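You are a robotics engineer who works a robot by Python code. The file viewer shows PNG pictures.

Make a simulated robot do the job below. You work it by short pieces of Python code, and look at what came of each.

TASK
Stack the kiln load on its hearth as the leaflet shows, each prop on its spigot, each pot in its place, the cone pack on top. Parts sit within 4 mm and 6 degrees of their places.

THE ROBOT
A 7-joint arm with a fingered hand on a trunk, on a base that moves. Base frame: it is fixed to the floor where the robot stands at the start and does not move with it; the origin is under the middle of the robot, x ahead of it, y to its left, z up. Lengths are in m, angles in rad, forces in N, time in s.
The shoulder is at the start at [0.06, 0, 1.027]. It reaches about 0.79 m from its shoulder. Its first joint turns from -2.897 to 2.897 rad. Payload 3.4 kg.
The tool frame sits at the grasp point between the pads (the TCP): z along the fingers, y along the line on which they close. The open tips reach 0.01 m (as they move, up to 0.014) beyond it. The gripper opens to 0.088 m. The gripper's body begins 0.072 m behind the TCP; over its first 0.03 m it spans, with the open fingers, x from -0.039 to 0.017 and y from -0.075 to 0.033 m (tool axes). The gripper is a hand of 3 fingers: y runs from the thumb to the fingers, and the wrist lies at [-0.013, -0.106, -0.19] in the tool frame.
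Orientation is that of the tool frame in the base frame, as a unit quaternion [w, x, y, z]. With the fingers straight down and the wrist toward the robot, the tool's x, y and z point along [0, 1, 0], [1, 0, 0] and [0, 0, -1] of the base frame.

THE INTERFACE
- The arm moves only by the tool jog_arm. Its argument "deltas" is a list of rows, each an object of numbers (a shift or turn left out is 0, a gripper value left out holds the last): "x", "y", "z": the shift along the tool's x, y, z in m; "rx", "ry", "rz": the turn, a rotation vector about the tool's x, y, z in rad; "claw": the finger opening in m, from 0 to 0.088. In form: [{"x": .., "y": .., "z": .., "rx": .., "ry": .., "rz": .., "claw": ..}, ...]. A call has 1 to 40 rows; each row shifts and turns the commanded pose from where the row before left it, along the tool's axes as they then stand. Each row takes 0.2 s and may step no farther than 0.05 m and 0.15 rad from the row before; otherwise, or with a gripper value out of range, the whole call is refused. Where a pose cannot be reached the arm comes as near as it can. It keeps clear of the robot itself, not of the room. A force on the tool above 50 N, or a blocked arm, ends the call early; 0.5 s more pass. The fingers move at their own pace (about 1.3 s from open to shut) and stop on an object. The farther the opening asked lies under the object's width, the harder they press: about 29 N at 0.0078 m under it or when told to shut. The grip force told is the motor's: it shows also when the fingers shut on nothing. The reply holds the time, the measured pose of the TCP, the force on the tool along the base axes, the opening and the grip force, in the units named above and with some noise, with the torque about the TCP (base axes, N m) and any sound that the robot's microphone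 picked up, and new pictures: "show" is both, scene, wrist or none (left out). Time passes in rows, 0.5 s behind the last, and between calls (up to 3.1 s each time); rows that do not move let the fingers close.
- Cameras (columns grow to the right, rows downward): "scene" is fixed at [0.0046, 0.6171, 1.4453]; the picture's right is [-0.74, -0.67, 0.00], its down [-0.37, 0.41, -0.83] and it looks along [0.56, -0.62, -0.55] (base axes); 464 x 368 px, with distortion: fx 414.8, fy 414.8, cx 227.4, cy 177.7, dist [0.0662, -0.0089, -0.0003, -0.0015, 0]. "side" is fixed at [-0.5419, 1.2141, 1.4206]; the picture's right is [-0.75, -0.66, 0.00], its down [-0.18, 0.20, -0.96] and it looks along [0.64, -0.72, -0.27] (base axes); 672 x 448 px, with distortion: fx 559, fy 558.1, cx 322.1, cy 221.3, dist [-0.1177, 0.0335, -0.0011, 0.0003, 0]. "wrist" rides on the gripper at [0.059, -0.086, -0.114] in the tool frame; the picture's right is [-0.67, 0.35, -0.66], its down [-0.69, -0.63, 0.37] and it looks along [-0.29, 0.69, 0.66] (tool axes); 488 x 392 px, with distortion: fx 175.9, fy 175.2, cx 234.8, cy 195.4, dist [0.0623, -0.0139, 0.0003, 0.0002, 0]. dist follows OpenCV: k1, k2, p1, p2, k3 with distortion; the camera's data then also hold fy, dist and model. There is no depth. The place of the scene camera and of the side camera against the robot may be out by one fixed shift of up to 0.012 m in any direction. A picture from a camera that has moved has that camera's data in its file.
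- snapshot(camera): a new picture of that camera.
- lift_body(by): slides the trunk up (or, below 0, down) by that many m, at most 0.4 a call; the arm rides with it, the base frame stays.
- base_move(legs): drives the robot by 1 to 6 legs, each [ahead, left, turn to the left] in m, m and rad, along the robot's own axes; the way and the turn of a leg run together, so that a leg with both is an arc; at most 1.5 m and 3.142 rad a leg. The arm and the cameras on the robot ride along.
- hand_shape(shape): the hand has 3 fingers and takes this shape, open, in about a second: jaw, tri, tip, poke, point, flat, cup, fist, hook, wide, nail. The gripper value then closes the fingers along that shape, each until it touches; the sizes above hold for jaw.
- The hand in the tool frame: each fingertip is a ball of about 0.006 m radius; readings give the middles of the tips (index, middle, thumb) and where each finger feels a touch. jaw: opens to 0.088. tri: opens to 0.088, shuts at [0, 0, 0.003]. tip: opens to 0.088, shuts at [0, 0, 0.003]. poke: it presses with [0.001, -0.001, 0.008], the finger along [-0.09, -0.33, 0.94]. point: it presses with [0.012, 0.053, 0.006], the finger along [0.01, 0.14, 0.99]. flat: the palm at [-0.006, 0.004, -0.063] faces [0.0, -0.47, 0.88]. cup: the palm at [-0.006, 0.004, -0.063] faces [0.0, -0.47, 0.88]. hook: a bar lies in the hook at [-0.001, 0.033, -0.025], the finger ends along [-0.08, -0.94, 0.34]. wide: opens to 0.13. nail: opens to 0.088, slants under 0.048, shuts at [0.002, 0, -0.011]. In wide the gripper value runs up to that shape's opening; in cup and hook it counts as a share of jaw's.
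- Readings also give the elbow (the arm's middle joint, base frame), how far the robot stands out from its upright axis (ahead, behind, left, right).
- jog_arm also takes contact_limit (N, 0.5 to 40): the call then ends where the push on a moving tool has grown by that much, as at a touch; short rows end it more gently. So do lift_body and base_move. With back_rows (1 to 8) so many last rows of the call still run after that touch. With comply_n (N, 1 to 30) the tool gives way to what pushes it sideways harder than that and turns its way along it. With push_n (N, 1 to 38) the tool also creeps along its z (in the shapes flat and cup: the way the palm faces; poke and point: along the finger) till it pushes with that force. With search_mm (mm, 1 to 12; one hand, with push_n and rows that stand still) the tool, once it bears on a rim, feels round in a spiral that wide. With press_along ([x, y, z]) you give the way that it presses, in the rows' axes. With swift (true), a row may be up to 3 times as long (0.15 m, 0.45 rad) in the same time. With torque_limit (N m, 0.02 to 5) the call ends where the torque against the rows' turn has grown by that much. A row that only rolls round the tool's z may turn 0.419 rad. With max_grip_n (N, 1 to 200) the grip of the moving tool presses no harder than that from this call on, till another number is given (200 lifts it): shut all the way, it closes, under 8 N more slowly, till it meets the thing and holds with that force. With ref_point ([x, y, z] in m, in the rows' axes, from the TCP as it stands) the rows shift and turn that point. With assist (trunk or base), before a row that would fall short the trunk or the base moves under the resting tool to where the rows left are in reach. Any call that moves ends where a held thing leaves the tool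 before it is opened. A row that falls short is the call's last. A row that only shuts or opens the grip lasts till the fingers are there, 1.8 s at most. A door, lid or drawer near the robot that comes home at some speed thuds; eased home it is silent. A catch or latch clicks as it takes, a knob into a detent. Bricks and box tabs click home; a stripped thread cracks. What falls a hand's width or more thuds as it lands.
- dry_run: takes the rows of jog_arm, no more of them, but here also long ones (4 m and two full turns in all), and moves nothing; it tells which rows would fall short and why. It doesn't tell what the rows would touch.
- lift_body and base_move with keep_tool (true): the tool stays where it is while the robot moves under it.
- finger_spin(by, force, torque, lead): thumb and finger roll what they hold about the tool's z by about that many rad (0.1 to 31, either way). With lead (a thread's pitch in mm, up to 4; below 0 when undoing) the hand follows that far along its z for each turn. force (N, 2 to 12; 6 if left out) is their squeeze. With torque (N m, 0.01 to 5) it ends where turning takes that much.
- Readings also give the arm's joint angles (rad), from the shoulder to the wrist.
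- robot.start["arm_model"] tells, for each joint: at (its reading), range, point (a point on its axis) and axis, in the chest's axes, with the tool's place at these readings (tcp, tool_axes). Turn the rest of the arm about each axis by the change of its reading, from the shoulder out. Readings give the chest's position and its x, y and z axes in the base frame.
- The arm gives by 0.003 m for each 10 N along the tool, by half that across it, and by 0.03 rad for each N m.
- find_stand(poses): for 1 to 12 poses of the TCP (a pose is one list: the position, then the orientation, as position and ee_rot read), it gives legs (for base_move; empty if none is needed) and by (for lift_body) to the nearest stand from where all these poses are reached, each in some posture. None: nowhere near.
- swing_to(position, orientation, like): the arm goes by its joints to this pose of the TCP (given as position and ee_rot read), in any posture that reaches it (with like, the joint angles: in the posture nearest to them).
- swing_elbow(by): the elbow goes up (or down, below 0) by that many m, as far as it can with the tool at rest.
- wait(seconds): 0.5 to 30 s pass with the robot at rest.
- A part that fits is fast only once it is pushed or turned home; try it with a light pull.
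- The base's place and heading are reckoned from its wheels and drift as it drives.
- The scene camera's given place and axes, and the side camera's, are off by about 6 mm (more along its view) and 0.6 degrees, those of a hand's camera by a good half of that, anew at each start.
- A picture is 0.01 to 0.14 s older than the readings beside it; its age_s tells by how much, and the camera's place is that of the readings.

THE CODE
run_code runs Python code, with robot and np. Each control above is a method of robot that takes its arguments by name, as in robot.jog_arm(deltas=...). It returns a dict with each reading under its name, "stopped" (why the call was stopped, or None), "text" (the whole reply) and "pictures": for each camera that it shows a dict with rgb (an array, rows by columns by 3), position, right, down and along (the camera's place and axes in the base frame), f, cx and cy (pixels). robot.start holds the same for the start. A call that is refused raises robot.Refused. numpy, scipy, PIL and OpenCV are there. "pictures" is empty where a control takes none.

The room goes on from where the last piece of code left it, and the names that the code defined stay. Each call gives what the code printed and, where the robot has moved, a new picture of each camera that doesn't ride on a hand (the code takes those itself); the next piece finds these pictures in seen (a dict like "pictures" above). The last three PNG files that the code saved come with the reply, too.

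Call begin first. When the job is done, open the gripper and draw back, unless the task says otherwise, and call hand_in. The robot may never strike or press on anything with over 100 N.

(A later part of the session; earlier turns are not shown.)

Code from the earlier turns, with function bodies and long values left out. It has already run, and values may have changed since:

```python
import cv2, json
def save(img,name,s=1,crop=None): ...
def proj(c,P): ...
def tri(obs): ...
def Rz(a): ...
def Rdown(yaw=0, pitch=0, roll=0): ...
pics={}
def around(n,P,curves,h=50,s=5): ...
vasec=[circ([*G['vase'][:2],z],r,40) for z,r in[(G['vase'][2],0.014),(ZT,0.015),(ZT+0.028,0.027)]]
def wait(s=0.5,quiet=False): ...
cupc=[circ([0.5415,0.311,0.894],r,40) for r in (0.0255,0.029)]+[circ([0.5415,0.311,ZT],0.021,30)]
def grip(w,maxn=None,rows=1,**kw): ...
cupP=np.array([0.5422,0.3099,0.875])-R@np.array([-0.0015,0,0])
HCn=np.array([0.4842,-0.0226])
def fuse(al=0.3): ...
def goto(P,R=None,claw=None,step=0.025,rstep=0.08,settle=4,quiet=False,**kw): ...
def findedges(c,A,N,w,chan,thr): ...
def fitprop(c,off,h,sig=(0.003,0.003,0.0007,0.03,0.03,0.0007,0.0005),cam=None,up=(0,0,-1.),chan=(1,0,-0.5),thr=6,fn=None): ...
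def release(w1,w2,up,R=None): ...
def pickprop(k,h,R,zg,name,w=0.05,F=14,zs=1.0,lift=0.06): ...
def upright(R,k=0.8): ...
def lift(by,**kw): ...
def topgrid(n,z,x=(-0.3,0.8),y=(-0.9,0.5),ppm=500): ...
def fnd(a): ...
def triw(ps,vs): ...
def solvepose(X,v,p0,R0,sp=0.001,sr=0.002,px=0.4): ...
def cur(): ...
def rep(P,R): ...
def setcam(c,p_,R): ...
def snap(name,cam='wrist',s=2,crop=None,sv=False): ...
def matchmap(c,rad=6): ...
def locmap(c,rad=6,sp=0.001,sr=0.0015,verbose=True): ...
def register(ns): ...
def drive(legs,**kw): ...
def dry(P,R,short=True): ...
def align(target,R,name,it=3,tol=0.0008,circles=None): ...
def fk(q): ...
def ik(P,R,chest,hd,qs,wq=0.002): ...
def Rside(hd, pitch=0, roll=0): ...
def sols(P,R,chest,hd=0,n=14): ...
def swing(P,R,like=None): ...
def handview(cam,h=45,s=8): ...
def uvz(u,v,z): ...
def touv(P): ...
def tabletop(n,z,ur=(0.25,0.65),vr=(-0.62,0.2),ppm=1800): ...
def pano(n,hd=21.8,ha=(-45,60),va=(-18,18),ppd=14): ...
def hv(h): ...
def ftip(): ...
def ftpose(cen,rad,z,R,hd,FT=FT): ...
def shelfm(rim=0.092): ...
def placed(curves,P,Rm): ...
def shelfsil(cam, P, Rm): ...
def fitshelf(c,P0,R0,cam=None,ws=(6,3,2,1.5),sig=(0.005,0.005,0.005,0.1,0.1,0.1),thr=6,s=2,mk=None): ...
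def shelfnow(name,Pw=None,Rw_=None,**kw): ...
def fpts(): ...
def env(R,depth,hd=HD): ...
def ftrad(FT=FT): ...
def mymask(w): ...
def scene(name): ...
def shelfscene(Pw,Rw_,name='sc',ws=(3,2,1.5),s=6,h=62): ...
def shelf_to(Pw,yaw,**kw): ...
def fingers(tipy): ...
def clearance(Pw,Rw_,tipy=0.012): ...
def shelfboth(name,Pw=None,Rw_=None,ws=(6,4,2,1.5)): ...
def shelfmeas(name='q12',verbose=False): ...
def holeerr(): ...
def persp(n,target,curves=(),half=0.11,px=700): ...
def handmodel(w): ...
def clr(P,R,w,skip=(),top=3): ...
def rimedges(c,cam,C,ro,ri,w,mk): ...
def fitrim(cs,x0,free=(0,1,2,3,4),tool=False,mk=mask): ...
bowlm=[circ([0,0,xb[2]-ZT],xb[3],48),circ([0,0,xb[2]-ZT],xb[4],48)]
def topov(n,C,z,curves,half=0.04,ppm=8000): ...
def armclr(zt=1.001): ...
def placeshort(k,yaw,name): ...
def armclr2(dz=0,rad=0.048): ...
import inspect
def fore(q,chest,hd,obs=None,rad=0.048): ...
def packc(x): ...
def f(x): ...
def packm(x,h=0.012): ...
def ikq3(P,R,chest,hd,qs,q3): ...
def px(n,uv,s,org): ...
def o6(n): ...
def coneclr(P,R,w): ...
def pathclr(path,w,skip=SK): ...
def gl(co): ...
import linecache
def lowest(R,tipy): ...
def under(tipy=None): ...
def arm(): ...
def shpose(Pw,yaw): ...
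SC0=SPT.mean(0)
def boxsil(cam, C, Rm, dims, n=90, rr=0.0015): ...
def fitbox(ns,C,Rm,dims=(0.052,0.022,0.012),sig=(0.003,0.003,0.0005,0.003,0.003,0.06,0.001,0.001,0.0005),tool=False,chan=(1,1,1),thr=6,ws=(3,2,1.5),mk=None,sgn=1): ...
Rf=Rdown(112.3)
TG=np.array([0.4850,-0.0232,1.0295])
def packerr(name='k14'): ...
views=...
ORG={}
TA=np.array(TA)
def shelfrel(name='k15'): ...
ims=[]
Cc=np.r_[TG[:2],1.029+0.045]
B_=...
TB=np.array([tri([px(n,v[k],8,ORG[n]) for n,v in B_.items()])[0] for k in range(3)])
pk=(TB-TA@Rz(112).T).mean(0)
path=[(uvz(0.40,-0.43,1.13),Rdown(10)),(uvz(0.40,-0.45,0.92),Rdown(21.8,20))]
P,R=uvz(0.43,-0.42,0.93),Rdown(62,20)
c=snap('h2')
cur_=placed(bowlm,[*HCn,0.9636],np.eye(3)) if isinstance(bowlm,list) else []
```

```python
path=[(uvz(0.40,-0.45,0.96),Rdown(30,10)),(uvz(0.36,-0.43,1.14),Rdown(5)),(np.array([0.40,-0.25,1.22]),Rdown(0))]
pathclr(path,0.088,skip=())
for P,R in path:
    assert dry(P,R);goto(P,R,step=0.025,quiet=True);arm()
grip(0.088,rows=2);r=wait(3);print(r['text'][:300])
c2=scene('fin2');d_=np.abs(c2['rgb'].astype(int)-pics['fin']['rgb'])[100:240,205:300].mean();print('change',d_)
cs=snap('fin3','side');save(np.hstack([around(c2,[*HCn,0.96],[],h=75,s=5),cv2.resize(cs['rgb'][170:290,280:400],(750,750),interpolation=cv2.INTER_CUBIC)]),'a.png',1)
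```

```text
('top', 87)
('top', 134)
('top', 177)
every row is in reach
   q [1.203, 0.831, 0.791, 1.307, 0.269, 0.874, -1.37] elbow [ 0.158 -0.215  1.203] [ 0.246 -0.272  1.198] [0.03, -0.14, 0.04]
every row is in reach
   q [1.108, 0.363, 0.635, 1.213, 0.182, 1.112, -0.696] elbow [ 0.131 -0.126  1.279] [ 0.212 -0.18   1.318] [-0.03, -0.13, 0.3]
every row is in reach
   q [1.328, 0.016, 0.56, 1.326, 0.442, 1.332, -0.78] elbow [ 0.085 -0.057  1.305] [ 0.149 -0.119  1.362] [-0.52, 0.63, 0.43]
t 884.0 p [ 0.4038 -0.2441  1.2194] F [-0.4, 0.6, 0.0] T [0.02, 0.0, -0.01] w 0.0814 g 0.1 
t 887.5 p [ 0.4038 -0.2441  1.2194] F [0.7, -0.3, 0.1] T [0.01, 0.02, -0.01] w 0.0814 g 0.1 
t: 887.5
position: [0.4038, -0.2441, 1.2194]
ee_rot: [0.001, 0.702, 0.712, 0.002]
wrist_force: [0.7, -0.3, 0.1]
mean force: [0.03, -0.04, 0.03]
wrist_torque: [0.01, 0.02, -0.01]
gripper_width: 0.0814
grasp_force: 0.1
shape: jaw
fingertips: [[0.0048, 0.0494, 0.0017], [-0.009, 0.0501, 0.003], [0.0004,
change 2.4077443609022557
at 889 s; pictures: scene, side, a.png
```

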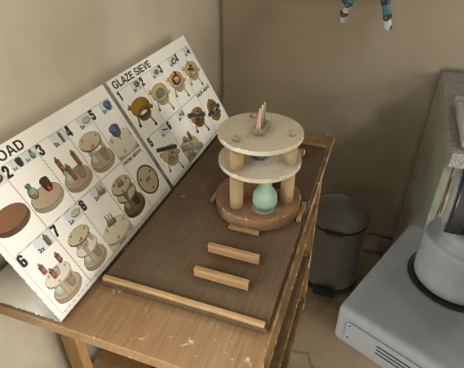

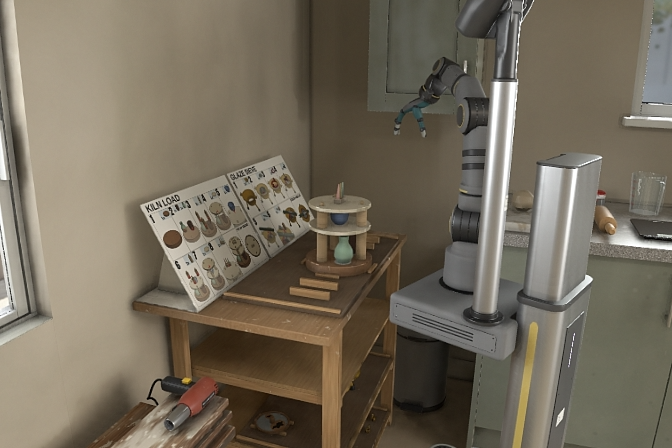

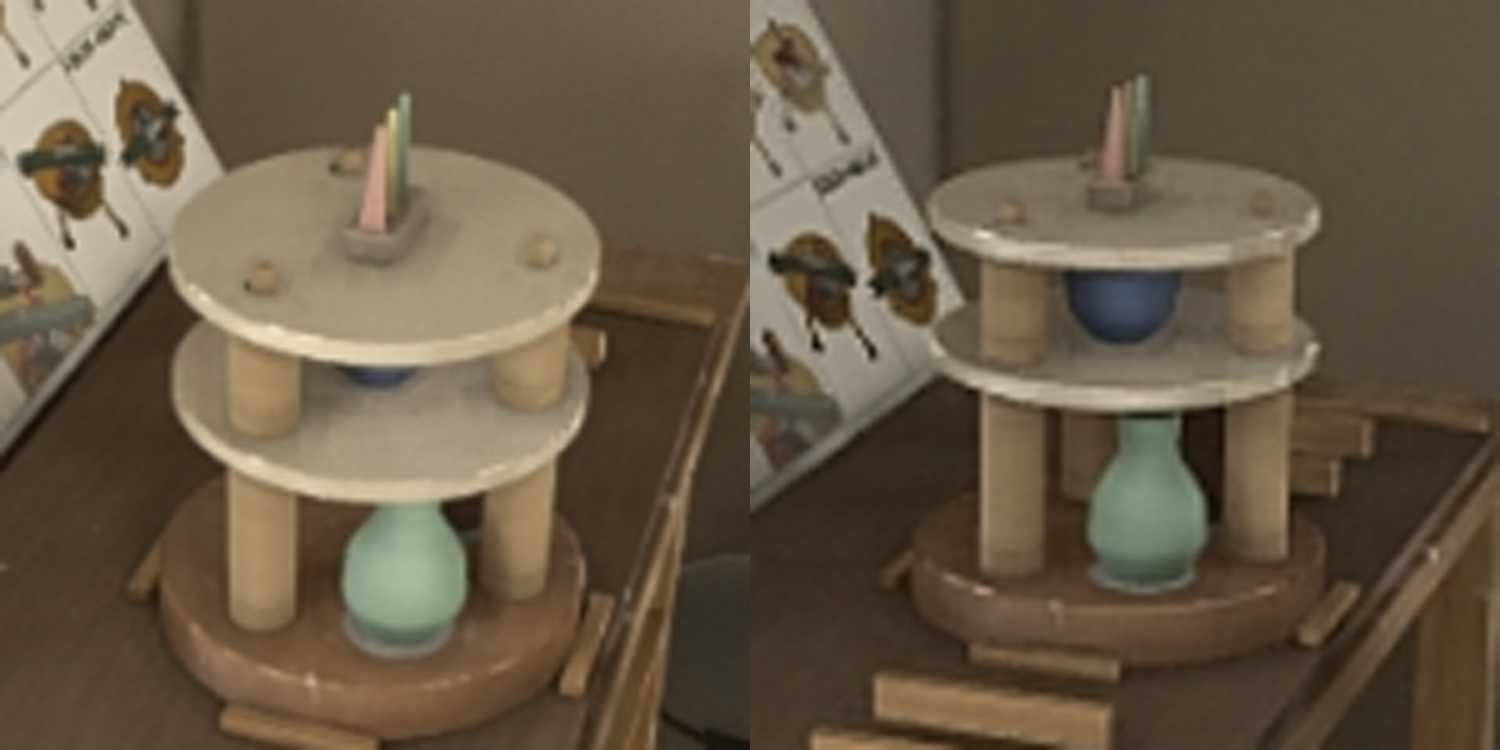

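Request:
hand_in()

```text
Handed in.
```

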